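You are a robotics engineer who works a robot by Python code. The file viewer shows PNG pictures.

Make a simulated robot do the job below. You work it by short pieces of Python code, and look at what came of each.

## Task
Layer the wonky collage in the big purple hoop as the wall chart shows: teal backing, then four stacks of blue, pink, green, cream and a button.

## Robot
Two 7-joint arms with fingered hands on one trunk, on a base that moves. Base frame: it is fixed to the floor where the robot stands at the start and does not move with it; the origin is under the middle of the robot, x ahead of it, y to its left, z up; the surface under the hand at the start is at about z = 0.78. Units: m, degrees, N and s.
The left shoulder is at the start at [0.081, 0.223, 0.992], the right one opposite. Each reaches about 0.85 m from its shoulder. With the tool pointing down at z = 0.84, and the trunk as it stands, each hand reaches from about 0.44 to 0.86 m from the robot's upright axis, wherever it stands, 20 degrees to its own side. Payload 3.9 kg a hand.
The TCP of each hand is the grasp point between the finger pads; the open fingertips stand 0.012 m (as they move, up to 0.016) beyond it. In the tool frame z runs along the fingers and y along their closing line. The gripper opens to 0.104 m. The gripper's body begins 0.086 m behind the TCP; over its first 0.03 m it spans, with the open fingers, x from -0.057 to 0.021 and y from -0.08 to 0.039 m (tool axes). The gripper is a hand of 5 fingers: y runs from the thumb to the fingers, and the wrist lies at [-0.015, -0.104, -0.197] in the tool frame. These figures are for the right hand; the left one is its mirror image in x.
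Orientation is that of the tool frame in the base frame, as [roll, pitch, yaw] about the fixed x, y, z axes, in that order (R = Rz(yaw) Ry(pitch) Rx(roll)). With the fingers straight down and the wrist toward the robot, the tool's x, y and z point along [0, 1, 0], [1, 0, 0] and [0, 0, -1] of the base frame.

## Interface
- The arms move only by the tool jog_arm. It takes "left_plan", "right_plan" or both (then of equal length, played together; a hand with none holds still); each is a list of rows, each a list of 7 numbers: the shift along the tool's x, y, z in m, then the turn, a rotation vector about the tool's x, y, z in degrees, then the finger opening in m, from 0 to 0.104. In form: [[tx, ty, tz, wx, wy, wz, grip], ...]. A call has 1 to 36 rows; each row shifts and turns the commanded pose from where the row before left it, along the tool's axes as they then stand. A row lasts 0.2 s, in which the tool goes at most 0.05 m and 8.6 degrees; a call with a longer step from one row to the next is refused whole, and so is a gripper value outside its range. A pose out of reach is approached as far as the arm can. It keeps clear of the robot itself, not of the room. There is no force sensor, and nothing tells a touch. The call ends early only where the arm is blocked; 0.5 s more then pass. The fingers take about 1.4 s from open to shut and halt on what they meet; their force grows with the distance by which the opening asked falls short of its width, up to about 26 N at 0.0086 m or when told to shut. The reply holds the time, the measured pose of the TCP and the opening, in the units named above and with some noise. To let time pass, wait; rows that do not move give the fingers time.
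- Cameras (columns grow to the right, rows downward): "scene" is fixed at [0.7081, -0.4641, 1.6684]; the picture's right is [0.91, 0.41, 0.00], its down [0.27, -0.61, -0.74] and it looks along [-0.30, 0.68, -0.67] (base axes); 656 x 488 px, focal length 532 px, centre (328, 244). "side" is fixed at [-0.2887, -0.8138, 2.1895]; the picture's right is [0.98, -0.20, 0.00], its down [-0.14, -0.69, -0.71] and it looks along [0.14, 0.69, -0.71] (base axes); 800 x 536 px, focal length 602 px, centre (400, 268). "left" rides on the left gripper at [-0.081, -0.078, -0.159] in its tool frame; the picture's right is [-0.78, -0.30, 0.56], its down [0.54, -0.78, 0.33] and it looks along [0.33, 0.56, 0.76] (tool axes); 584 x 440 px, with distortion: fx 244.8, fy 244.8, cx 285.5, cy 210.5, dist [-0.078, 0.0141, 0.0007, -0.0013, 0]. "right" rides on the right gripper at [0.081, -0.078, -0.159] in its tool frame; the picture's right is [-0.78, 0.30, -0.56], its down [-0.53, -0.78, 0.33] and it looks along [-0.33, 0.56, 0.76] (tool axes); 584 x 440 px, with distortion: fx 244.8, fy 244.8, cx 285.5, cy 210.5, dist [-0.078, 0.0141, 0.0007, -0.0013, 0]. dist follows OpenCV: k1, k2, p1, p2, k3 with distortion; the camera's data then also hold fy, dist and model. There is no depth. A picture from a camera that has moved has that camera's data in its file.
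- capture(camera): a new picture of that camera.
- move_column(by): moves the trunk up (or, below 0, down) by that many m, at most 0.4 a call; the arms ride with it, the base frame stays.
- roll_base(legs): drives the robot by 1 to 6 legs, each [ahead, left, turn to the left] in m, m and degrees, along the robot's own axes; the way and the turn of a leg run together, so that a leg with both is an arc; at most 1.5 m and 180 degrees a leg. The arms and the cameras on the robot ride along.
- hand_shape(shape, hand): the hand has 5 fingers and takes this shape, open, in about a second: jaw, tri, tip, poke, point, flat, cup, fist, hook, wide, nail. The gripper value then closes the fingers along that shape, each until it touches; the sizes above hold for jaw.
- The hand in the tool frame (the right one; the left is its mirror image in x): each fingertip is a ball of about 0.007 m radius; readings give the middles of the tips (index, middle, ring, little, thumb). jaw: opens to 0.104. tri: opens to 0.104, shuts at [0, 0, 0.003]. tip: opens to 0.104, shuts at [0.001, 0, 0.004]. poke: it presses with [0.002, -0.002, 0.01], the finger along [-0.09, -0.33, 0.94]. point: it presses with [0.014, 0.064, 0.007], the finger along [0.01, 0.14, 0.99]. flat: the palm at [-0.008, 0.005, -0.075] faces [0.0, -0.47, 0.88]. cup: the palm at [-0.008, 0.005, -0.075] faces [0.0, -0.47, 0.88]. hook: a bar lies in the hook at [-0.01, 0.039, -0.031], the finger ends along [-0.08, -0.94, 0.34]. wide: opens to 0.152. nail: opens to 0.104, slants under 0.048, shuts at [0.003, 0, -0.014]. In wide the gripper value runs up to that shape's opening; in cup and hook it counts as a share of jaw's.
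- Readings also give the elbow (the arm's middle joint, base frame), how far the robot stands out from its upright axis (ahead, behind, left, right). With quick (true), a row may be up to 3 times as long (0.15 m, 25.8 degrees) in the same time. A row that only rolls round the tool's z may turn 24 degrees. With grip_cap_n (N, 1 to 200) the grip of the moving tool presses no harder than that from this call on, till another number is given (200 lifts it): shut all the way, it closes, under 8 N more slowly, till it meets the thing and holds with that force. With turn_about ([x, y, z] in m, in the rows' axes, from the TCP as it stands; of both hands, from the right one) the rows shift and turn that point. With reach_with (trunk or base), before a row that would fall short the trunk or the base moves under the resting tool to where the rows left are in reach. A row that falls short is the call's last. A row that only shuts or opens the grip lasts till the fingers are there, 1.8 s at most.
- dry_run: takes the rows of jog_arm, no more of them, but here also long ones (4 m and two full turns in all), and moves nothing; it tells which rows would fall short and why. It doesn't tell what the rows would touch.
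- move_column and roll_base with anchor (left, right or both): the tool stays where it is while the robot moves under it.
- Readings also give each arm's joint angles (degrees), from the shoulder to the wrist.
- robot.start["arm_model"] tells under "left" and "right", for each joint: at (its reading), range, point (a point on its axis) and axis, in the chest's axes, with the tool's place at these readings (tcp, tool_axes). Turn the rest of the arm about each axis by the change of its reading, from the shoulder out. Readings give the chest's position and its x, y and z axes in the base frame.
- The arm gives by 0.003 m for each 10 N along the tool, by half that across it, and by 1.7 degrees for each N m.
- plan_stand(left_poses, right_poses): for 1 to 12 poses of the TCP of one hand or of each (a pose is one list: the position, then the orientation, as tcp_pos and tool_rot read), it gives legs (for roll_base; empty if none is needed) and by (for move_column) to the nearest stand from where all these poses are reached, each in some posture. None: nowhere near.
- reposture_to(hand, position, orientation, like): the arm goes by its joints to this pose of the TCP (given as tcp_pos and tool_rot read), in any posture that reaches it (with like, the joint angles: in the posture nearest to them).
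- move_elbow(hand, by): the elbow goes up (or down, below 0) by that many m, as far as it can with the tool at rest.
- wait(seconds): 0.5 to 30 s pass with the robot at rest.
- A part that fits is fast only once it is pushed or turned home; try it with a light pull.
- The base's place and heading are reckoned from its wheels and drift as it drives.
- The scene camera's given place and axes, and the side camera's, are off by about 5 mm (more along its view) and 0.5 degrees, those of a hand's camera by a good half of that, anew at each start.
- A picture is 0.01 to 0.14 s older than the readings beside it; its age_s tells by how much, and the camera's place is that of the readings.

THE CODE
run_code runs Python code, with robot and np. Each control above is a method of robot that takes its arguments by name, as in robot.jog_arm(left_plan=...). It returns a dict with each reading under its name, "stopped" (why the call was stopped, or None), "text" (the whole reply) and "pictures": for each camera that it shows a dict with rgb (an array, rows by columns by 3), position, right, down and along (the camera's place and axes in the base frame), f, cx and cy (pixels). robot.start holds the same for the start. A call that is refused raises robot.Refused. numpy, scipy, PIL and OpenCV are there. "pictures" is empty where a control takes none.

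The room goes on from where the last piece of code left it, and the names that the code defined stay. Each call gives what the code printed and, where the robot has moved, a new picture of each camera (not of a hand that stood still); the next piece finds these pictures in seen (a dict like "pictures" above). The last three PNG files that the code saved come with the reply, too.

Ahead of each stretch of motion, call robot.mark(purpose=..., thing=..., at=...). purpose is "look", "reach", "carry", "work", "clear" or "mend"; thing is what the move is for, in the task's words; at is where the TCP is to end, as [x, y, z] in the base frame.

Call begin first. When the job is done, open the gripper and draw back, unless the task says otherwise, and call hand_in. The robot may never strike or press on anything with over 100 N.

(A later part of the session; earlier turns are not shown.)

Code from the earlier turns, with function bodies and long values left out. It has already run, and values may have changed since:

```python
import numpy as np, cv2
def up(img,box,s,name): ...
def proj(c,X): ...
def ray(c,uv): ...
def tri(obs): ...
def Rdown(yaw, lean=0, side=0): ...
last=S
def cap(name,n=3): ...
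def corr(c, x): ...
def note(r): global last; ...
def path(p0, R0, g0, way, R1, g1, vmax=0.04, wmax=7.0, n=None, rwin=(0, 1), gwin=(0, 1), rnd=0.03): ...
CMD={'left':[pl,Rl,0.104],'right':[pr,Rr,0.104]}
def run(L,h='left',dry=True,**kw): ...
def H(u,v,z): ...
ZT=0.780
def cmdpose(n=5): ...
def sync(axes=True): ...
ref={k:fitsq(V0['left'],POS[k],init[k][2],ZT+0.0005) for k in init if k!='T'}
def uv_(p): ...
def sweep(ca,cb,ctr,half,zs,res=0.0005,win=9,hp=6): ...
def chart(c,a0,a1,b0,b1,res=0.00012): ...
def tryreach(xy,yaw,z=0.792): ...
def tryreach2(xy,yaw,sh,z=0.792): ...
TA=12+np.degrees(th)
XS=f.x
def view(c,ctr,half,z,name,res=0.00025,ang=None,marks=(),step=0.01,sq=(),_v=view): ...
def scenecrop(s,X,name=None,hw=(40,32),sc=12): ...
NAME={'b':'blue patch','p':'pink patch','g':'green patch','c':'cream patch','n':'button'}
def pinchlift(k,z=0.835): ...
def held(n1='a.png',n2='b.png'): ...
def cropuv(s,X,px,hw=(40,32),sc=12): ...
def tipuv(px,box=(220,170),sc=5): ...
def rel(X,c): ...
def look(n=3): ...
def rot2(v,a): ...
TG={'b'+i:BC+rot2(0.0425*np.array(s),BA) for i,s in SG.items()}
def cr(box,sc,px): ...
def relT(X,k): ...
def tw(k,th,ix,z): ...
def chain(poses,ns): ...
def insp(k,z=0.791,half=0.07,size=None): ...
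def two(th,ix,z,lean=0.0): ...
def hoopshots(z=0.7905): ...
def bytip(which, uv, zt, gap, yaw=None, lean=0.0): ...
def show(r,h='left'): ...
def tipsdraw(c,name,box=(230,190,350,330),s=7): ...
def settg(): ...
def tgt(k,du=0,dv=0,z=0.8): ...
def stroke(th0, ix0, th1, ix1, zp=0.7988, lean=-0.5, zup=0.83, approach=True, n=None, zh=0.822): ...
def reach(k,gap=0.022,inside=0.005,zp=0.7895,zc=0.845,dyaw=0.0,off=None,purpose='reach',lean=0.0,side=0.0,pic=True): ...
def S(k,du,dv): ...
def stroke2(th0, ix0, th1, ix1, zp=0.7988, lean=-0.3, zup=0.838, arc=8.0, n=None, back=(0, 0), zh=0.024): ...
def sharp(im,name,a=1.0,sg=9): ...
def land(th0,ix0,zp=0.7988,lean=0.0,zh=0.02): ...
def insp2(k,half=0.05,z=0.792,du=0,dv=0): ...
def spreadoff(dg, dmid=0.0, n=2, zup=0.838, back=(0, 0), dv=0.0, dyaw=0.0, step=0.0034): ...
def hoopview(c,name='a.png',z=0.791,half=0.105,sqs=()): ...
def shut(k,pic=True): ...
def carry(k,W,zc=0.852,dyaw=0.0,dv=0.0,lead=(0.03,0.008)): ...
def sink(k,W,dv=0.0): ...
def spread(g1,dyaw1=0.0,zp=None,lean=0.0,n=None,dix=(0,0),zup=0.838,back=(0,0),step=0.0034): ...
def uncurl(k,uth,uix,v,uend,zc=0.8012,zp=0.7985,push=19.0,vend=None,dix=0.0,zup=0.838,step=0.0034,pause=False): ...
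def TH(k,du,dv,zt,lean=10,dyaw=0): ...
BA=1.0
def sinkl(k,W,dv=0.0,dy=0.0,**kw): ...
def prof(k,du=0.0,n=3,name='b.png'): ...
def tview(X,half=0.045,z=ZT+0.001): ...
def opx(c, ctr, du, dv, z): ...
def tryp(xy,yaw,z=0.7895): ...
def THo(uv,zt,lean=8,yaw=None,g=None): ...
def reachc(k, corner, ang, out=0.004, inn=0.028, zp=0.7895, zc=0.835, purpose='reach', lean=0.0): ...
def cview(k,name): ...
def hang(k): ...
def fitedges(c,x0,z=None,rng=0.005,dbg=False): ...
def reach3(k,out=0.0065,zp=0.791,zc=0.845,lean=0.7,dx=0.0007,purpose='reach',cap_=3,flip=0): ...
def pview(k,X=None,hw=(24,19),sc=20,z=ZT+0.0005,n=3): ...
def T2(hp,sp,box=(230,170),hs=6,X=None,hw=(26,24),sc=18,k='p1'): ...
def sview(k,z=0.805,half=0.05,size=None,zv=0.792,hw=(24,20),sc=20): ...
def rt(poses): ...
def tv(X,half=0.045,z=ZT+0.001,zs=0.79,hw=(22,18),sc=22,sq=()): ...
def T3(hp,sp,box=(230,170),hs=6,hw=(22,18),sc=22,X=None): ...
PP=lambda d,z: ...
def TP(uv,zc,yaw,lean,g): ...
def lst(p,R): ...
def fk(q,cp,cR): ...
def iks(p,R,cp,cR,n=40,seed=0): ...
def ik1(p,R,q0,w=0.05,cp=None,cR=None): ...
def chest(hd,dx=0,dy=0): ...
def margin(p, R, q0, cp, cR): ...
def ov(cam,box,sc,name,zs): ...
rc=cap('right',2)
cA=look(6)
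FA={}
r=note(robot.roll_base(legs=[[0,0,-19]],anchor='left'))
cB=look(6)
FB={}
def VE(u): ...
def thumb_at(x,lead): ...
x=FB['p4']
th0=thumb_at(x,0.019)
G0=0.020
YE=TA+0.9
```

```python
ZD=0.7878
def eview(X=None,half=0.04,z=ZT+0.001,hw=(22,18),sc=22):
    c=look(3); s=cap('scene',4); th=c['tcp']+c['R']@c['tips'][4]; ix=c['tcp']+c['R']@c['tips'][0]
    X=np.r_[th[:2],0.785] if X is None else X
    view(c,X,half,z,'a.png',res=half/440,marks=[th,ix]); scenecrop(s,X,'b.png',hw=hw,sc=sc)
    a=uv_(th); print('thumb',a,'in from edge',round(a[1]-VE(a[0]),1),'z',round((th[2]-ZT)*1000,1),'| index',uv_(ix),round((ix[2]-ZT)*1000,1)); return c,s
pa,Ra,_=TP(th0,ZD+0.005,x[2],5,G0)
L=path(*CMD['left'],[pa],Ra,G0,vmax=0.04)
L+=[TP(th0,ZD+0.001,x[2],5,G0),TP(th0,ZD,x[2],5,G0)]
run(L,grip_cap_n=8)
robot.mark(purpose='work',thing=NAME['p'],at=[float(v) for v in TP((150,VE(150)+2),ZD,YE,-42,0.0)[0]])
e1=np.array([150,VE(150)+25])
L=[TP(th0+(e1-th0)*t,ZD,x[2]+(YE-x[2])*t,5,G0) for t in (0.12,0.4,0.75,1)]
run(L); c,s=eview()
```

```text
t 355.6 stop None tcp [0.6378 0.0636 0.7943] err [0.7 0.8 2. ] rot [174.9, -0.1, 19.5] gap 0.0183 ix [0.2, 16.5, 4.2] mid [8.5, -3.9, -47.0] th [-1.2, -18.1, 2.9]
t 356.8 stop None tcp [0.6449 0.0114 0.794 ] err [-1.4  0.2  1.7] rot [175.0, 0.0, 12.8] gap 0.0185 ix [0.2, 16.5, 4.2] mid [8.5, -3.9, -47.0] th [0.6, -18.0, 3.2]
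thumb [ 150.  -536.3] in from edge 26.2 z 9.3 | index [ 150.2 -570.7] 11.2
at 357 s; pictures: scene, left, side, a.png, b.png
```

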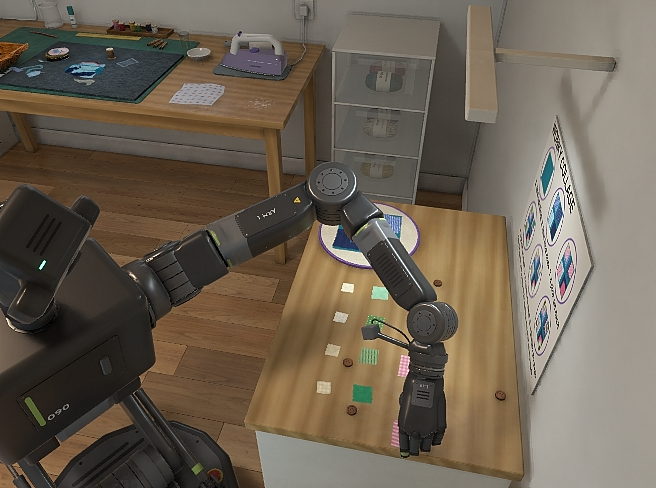

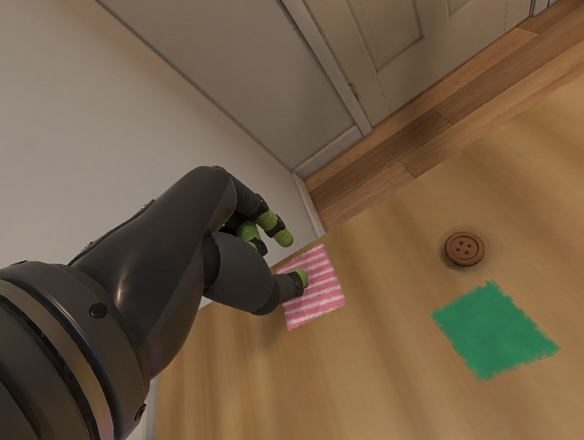

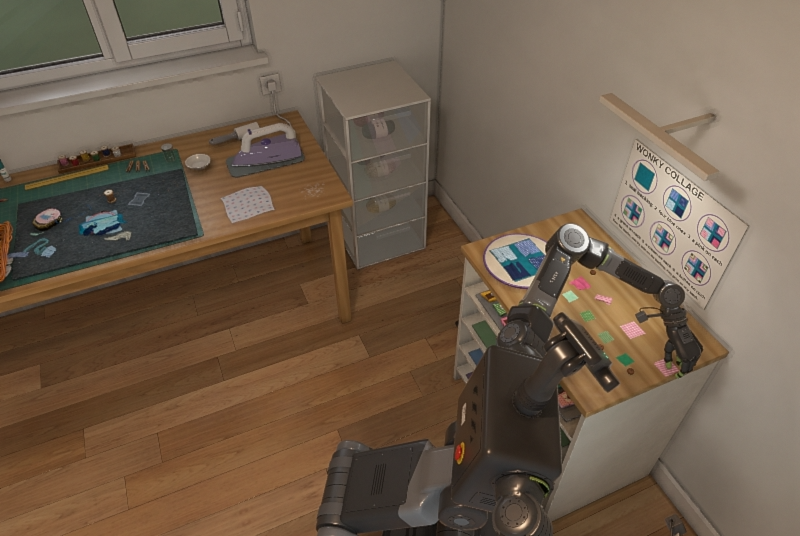

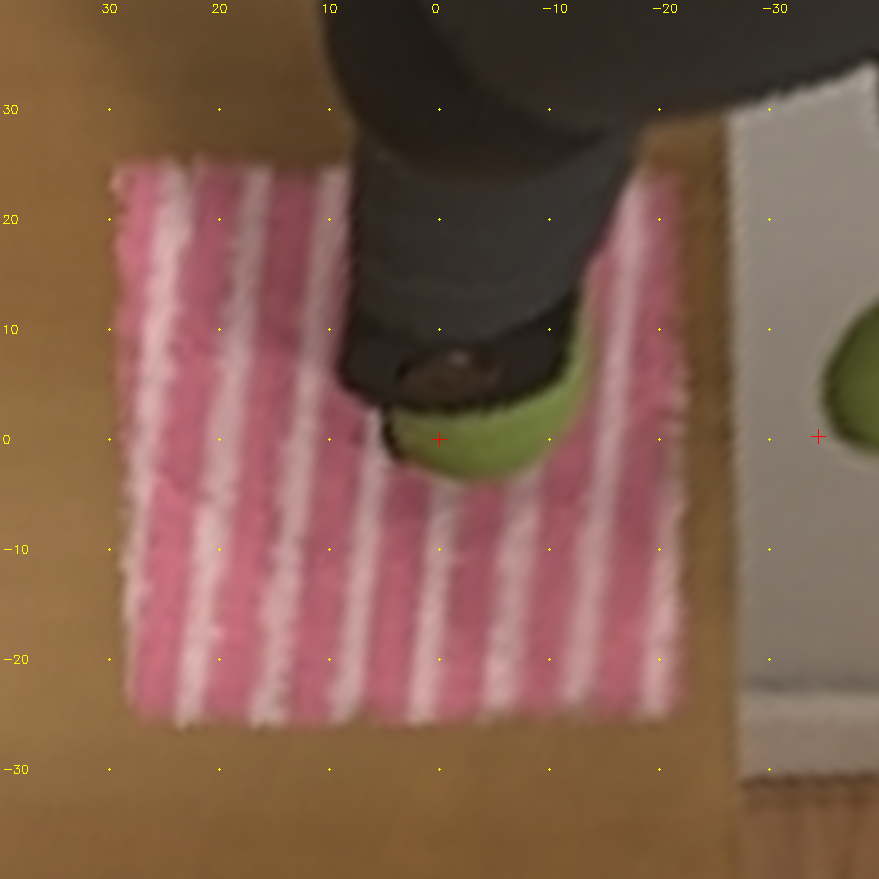

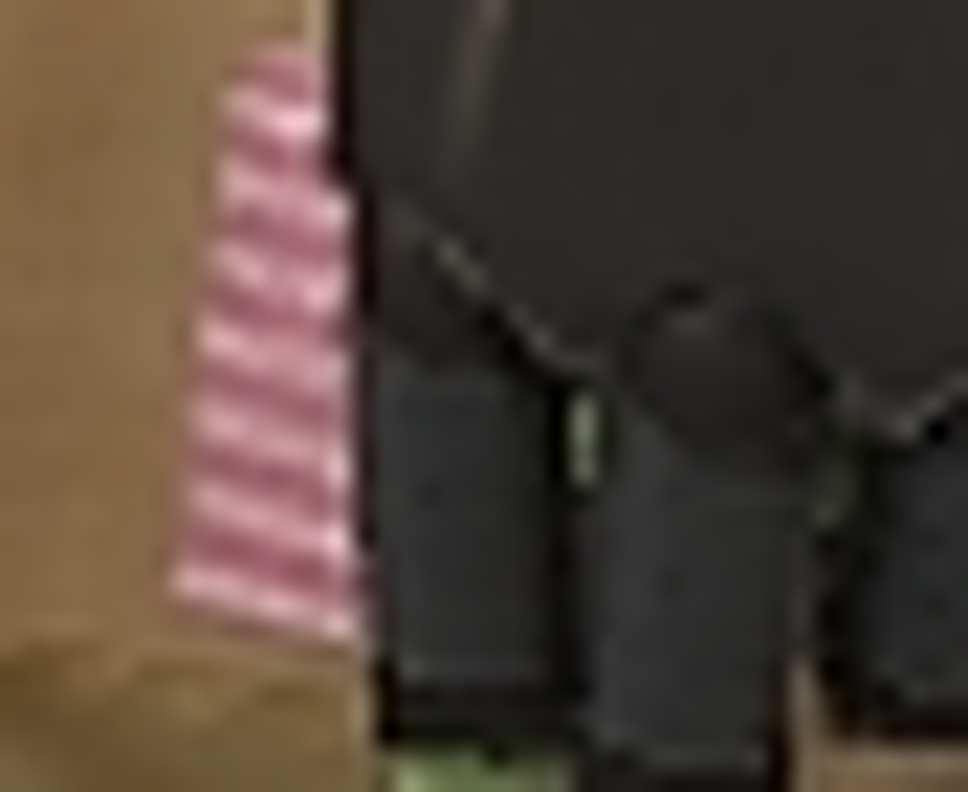

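```python
LN=-42
L=[TP((150,VE(150)+25-23*tv_),ZD,YE,5+(LN-5)*tr,G0) for tv_,tr in zip((0.22,0.45,0.65,0.82,0.94,1.0),(0.15,0.33,0.51,0.69,0.86,1.0))]
run(L); c,s=eview(); tipsdraw(c,'c.png',box=(230,170,370,330),s=6)
```

```text
t 359.1 stop None tcp [ 0.6489 -0.009   0.7785] err [-1.5  0.1  0.3] rot [-138.2, -0.3, 13.0] gap 0.019 ix [0.2, 16.5, 4.2] mid [8.5, -3.9, -47.0] th [0.8, -18.1, 2.8]
thumb [ 149.8 -559.8] in from edge 2.7 z 9.2 | index [ 149.9 -584.6] -14.9
at 359 s; pictures: scene, left, side, a.png, b.png, c.png
```

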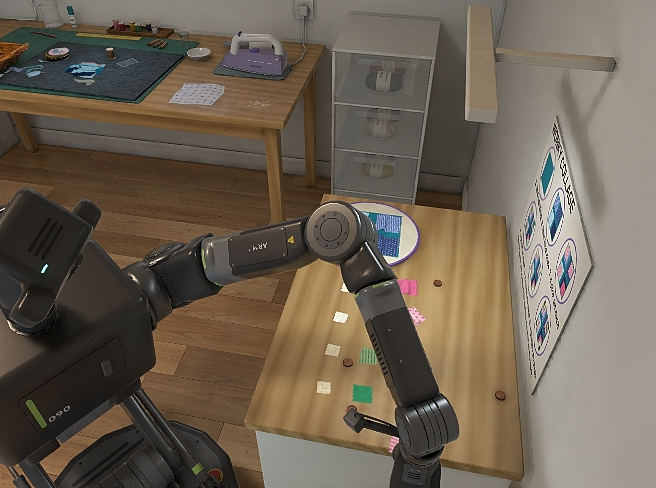

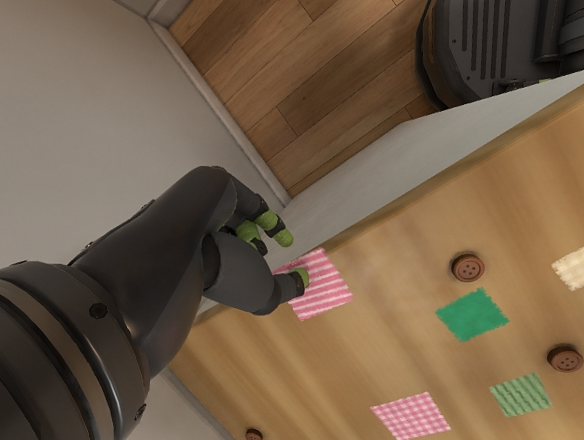

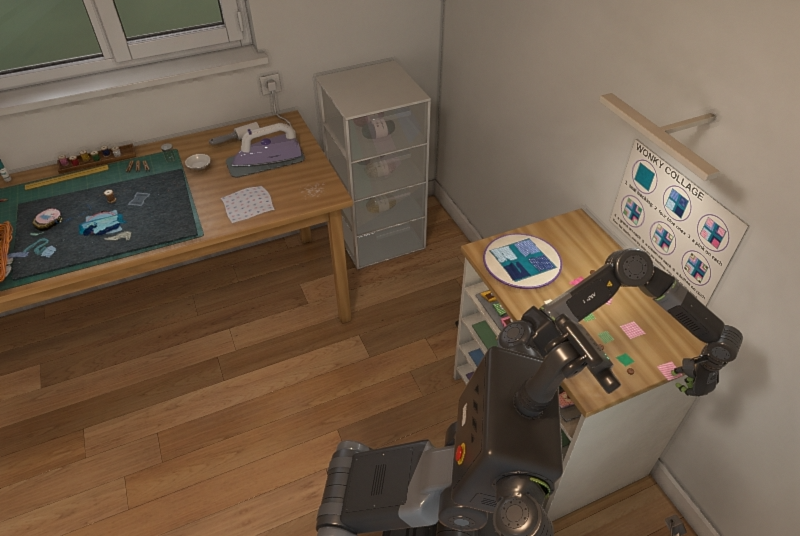

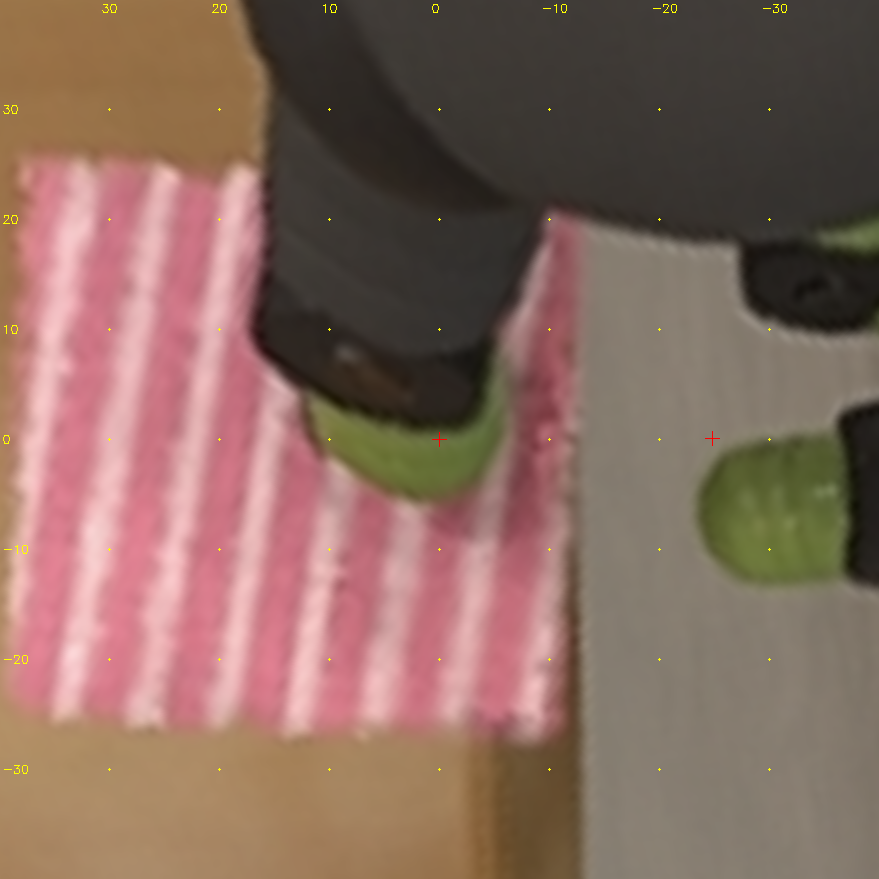

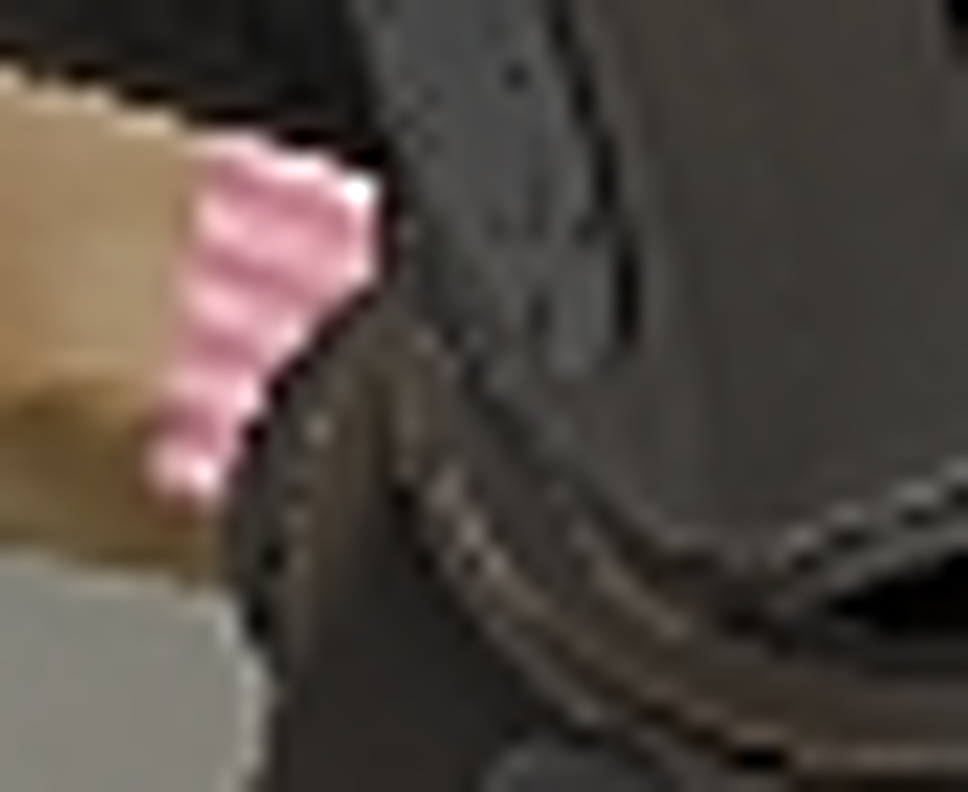

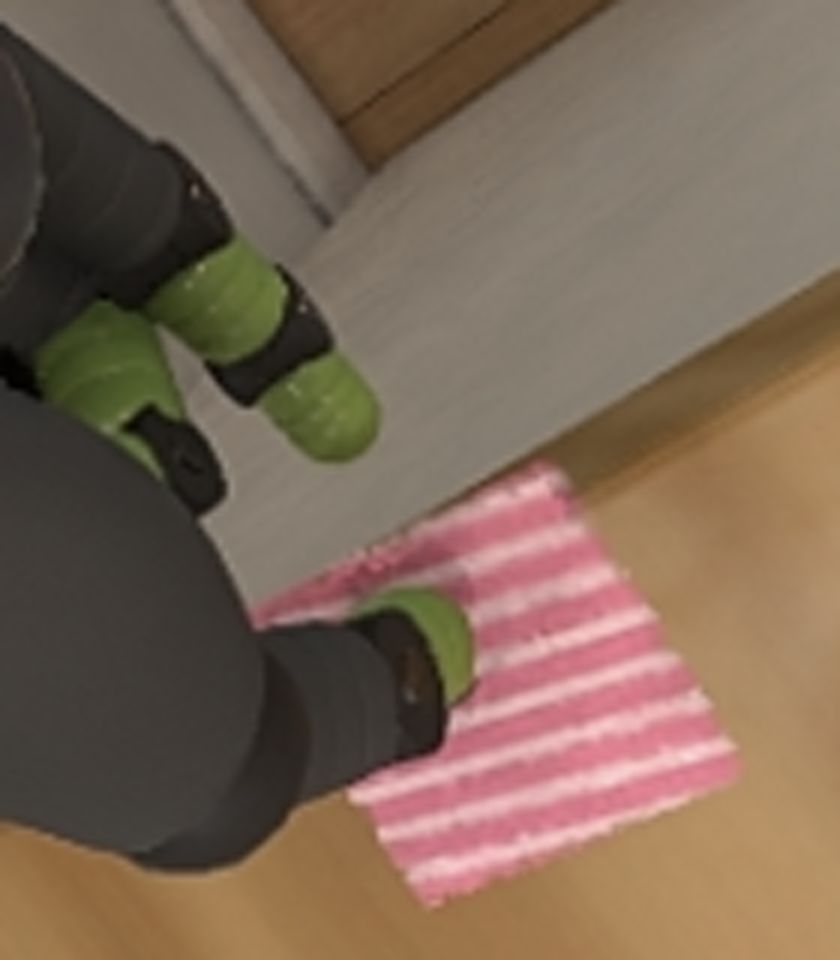

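```python
L=[TP((150,VE(150)+dv),ZD,YE,LN,g) for dv,g in ((1.5,0.014),(1.2,0.007),(1.2,0.0))]
L+=[L[-1]]
run(L,dry=False,grip_cap_n=8); c,s=eview(); tipsdraw(c,'c.png',box=(230,170,370,330),s=6)
```

```text
t 360.4 stop None tcp [ 0.6497 -0.0026  0.7859] err [0.7 0.1 1.1] rot [-138.2, -0.3, 13.0] gap 0.0002 ix [-2.4, 5.8, 5.0] mid [9.2, -3.6, -47.4] th [0.6, -8.3, 3.8]
thumb [ 151.3 -559.6] in from edge 2.9 z 8.9 | index [ 148.6 -569.4] -1.4
at 360 s; pictures: scene, left, side, a.png, b.png, c.png
```

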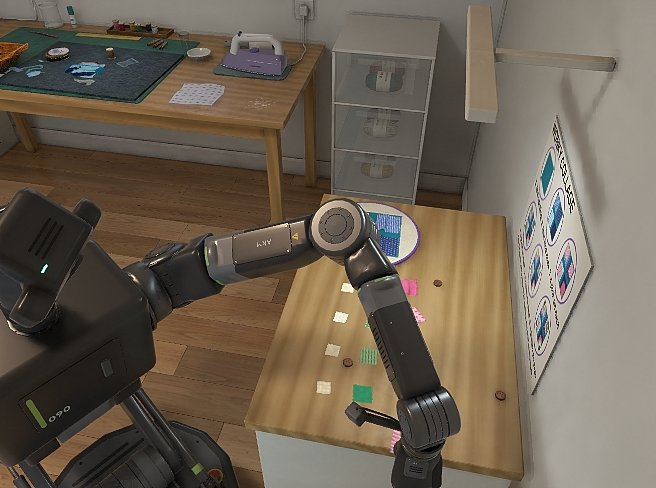

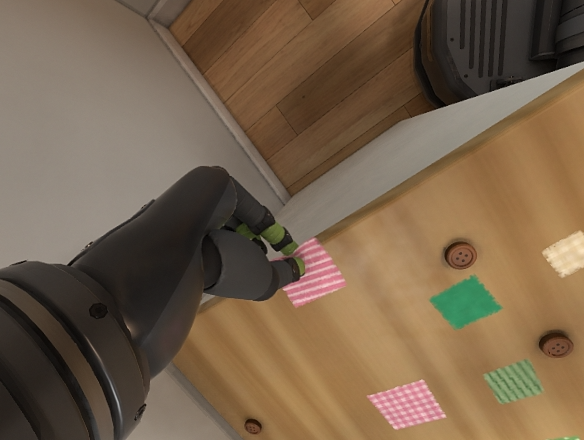

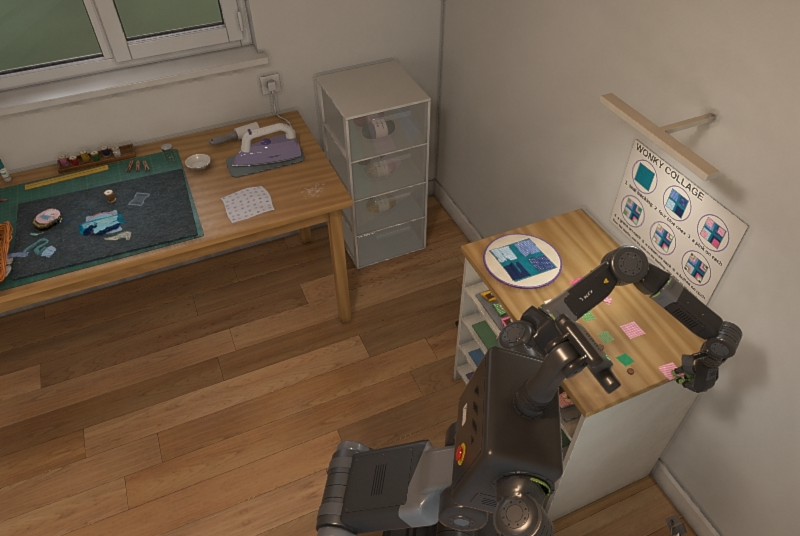

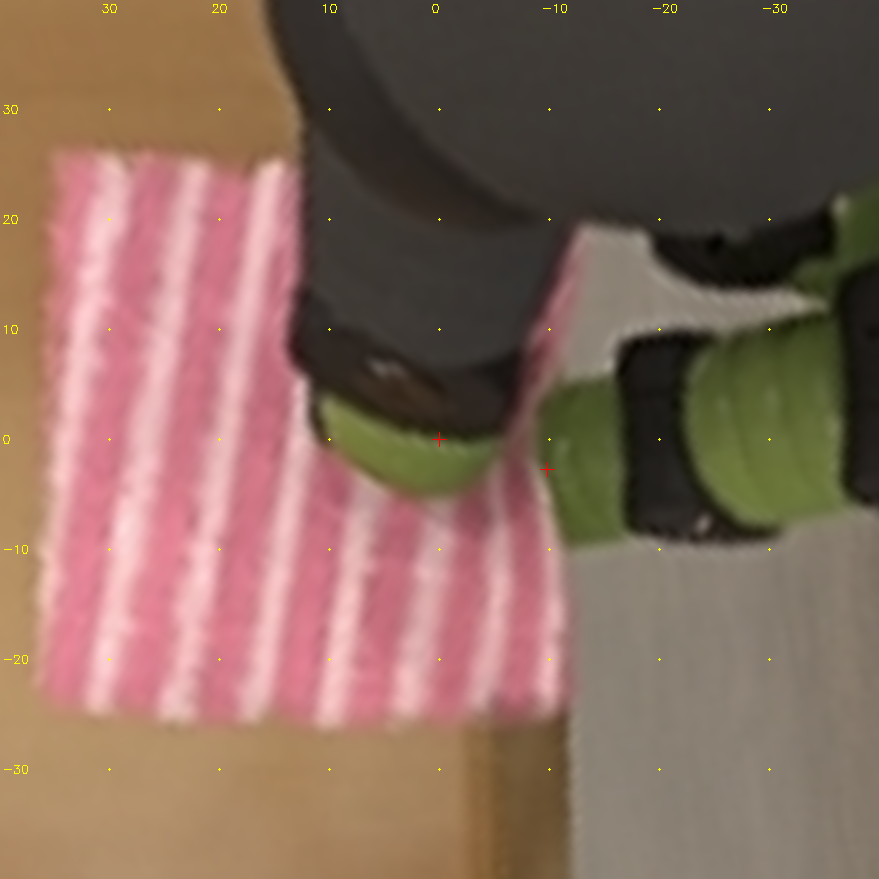

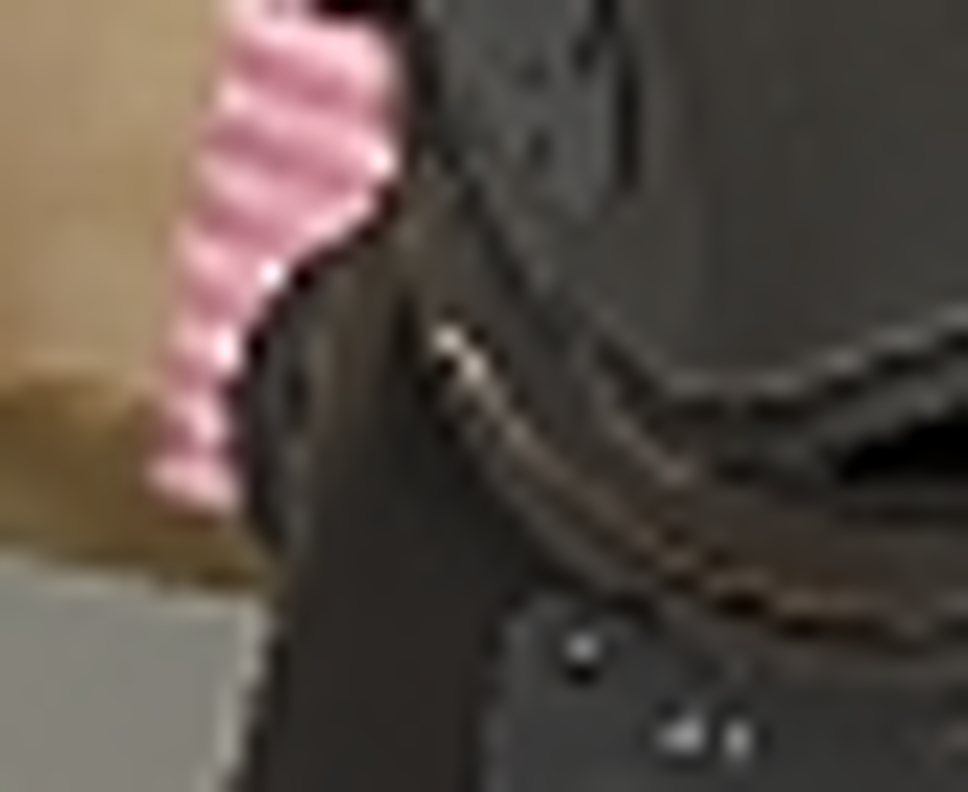

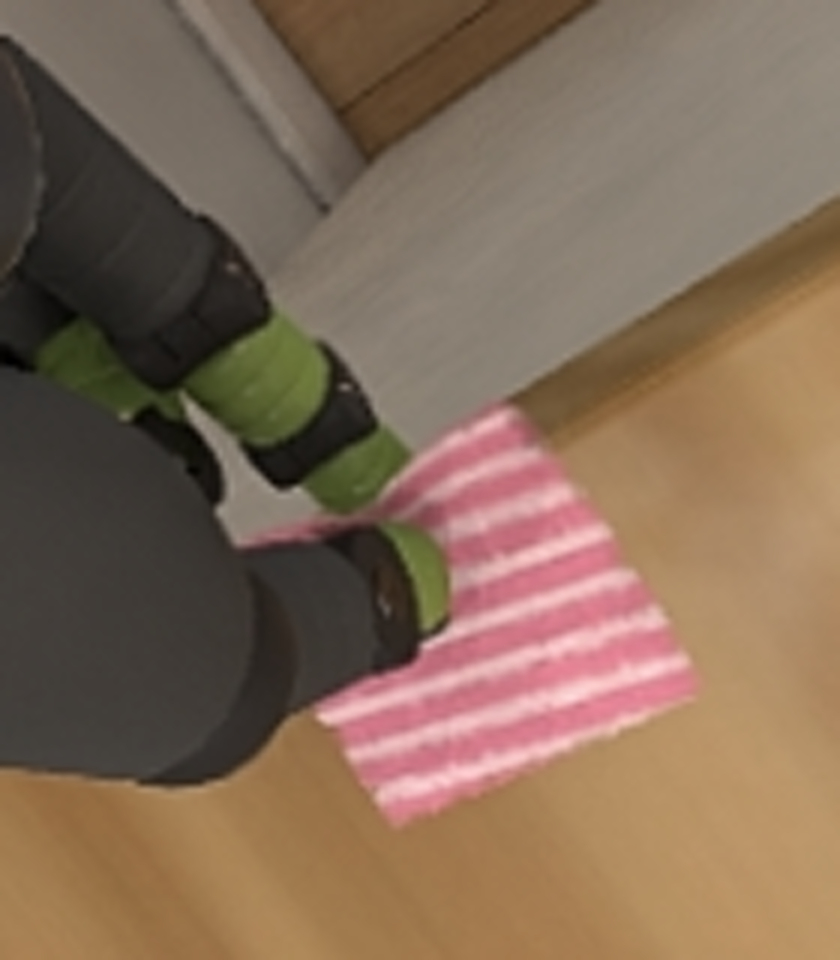

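```python
robot.mark(purpose='carry',thing=NAME['p'],at=[float(v) for v in tgt('p3',0,0,0.808)])
L=[TP((150,VE(150)+dv),ZD+dz,YE,LN,0.0) for dv,dz in ((1.2,0.005),(2,0.015),(8,0.030),(20,0.046))]
run(L,dry=False)
c=look(3); s=cap('scene',4); sd=cap('side',4)
tipsdraw(c,'a.png',box=(230,170,400,340),s=5)
scenecrop(s,c['tcp']-[0,0,0.015],'b.png',hw=(30,26),sc=16)
uv=proj(sd,c['tcp']-[0,0,0.015]).round().astype(int); up(sd['rgb'],(uv[0]-24,uv[1]-20,uv[0]+20,uv[1]+18),22,'c.png')
```

```text
t 362.5 stop None tcp [0.6459 0.0166 0.8309] err [0.7 0.9 0.1] rot [-138.0, -0.2, 12.8] gap 0.0002 ix [-4.9, 3.0, 3.4] mid [9.1, -2.2, -58.7] th [-2.0, -9.4, 5.1]
at 363 s; pictures: scene, left, side, a.png, b.png, c.png
```

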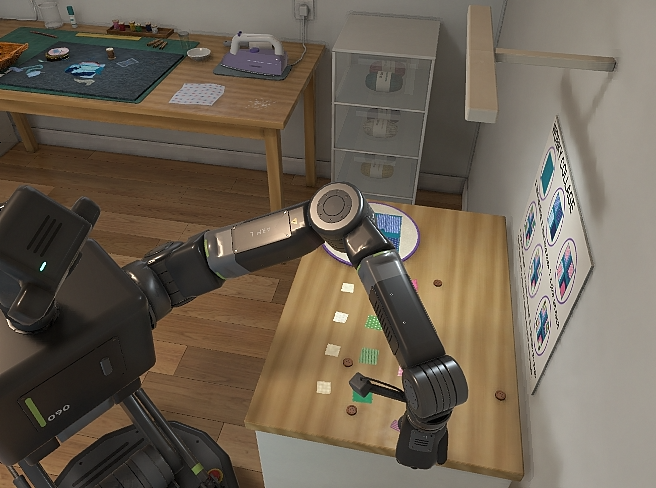

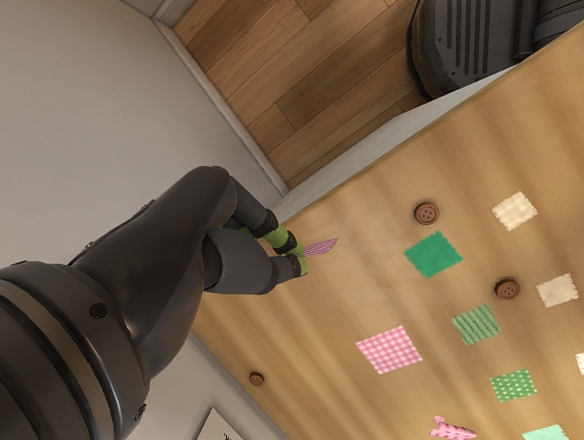

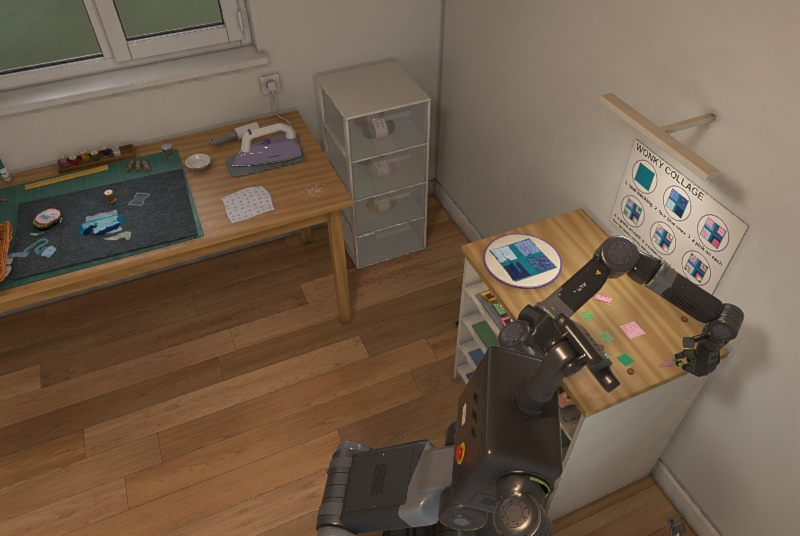

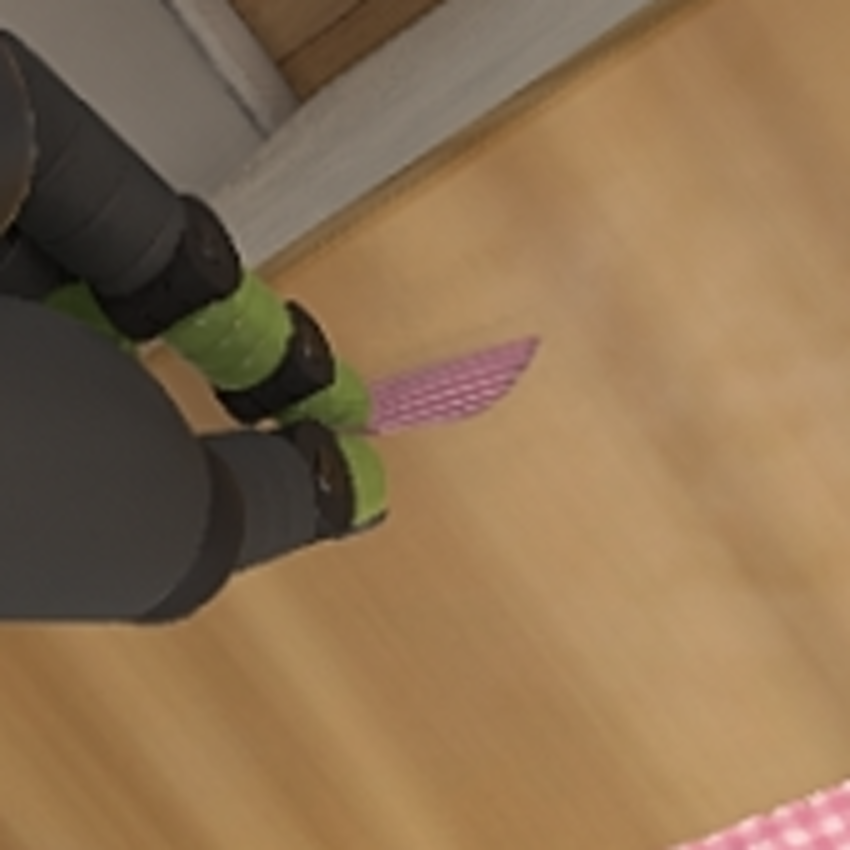

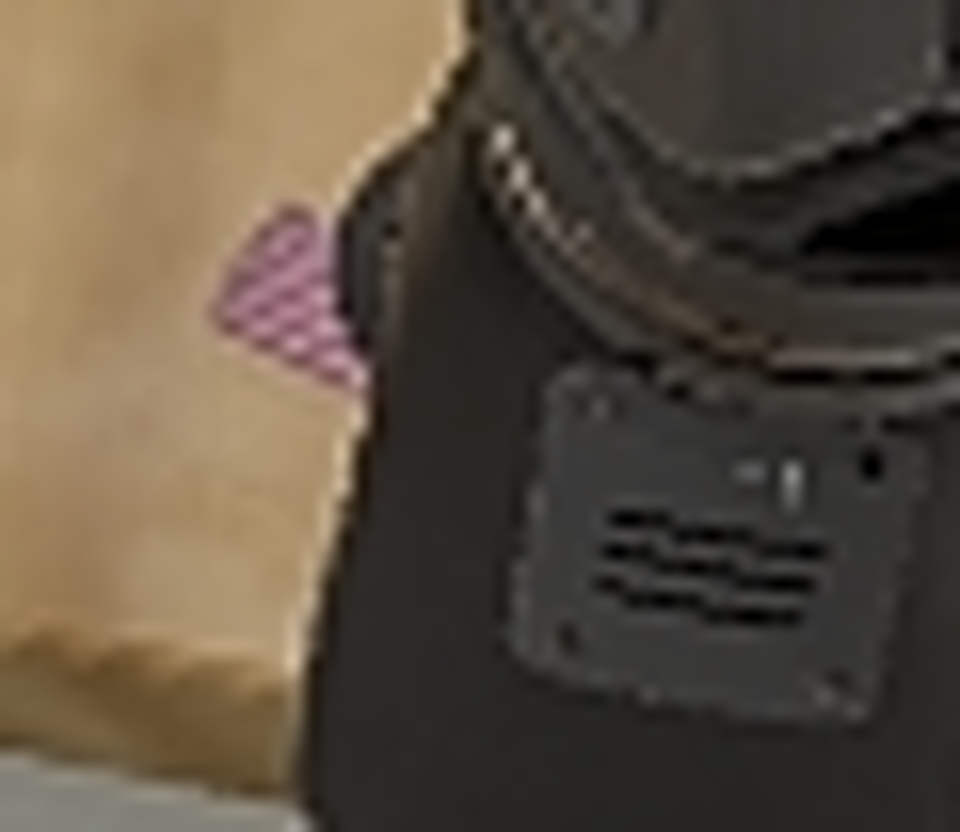

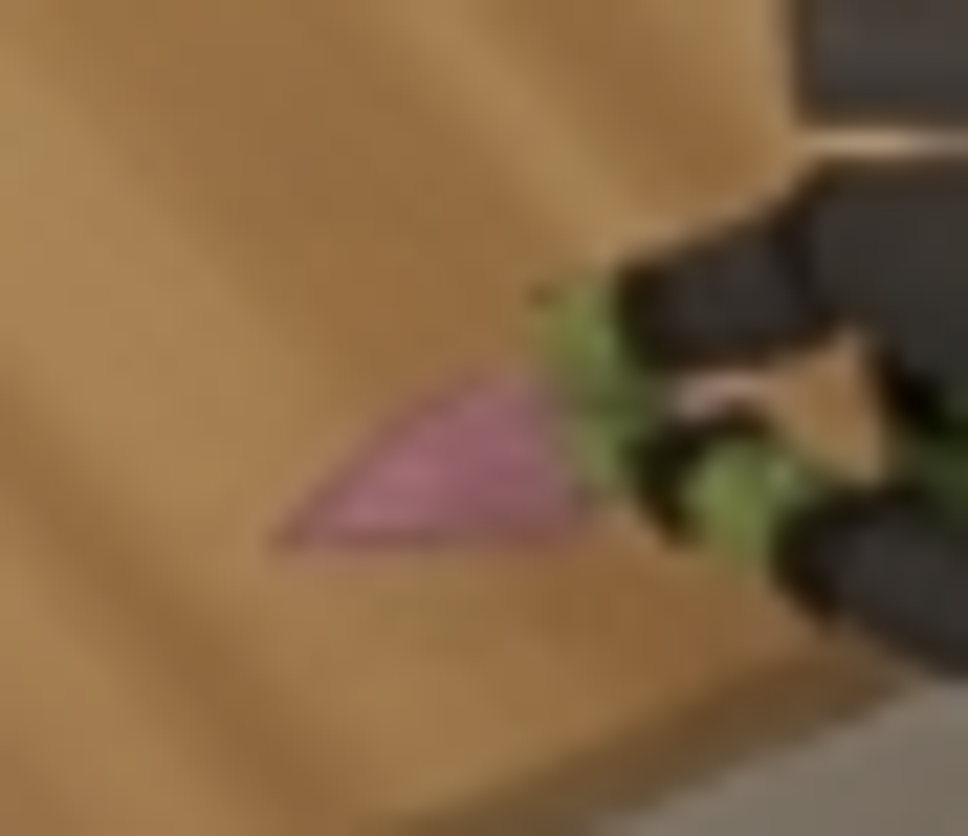

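```python
Xc=c['tcp']-[0,0,0.015]
def T4(hp,sp,box=(230,170),hs=5,hw=(30,26),sc=16):
    P,e=tri([(c,tipuv(hp,box,hs)),(corr(s,XS),cropuv(s,Xc,sp,hw,sc))])
    return 'tool',np.round(c['R'].T@(P-c['tcp'])*1000,1),'world',np.round(uv_(P)-uv_(c['tcp']),1),round((P[2]-c['tcp'][2])*1000,1),e
for hp in [(540,338),(482,413)]:
    for sp in [(213,312),(297,203)]: print(hp,sp,T4(hp,sp))
for t in [(-25,-3,0),(-25,-3,45),(-25,10,42),(25,10,42)]:
    P=c['tcp']+c['R']@np.array(t)/1000; print(t,((proj(c,P)-[230,170]+.5)*5).round())
sharp(cv2.resize(c['rgb'][225:270,290:350],None,fx=15,fy=15,interpolation=cv2.INTER_CUBIC),'a.png',a=1,sg=12)
```

```text
(540, 338) (213, 312) ('tool', array([-31.4,   9.8,  38.1]), 'world', array([-31.7,  17.6]), np.float64(-34.9), [array([-0.2,  0.8]), array([-0.3,  0.3])])
(540, 338) (297, 203) ('tool', array([-29.5,  -1.2,  25.1]), 'world', array([-29.8,  17.1]), np.float64(-18.0), [array([-3. ,  9.3]), array([-3.7,  2.6])])
(482, 413) (213, 312) ('tool', array([-28.1,  -1.8,  11.2]), 'world', array([-28.3,   8.3]), np.float64(-7.2), [array([ 0.4, -8. ]), array([ 2.3, -2.8])])
(482, 413) (297, 203) ('tool', array([-24.6,  -8.5,  11. ]), 'world', array([-24.9,  13.2]), np.float64(-2.6), [array([-0.2,  1.6]), array([-0.5,  0.5])])
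(-25, -3, 0) [438. 373.]
(-25, -3, 45) [554. 431.]
(-25, 10, 42) [518. 365.]
(25, 10, 42) [301. 491.]
at 363 s; pictures: a.png
```

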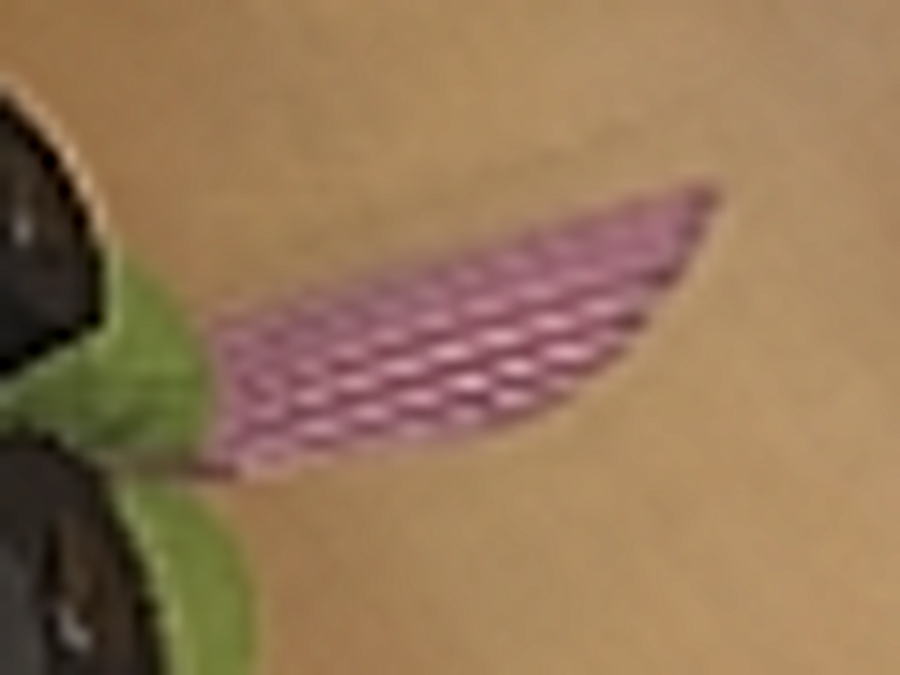

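```python
TG['p2']=np.array([-0.0505,0.0485]); TG['p3']=np.array([0.0485,0.0465])
def carry2(k,du=3,dv=10,z=0.843,zc=0.86,yaw=None,ln=None,vmax=0.046):
    p,R,g=CMD['left']; R1=Rdown(TA+BA if yaw is None else yaw,LN if ln is None else ln)
    a=np.array(tgt(k,du/1000,dv/1000,z)); b=np.array(tgt(k,du/1000,dv/1000-0.02,zc)); d=b[:2]-p[:2]; d/=np.linalg.norm(d)
    return run(path(p,R,g,[np.r_[p[:2]+0.04*d,zc],b,a],R1,g,rwin=(0.1,0.8),vmax=vmax))
carry2('p3')
def hv(k,zs=0.815,half=0.055):
    c=look(3); s=cap('scene',4); size={'p':0.0515,'g':0.037,'c':0.0265,'n':0.02}[k[0]]
    view(c,tgt(k),half,0.792,'a.png',res=half/440,sq=[(*tgt(k)[:2],TA+BA,size)],marks=[c['tcp']])
    scenecrop(s,tgt(k,0,0,zs),'b.png',hw=(26,24),sc=18); tipsdraw(c,'c.png',box=(230,170,400,340),s=5)
    print('tcp rel',relT(c['tcp'],k),last['left_joint angles']); return c,s
c,s=hv('p3')
```

```text
t 367.9 stop None tcp [0.4246 0.5919 0.8424] err [-0.4  2.1 -0.6] rot [-138.2, -0.2, 12.7] gap 0.0002 ix [-4.9, 3.0, 3.4] mid [9.1, -2.2, -58.7] th [-2.0, -9.4, 5.1]
tcp rel [ 2.6 13.2 52. ] [-43.6, 74.6, 91.1, 55.6, 58.7, -109.0, -114.7]
at 368 s; pictures: scene, left, side, a.png, b.png, c.png
```

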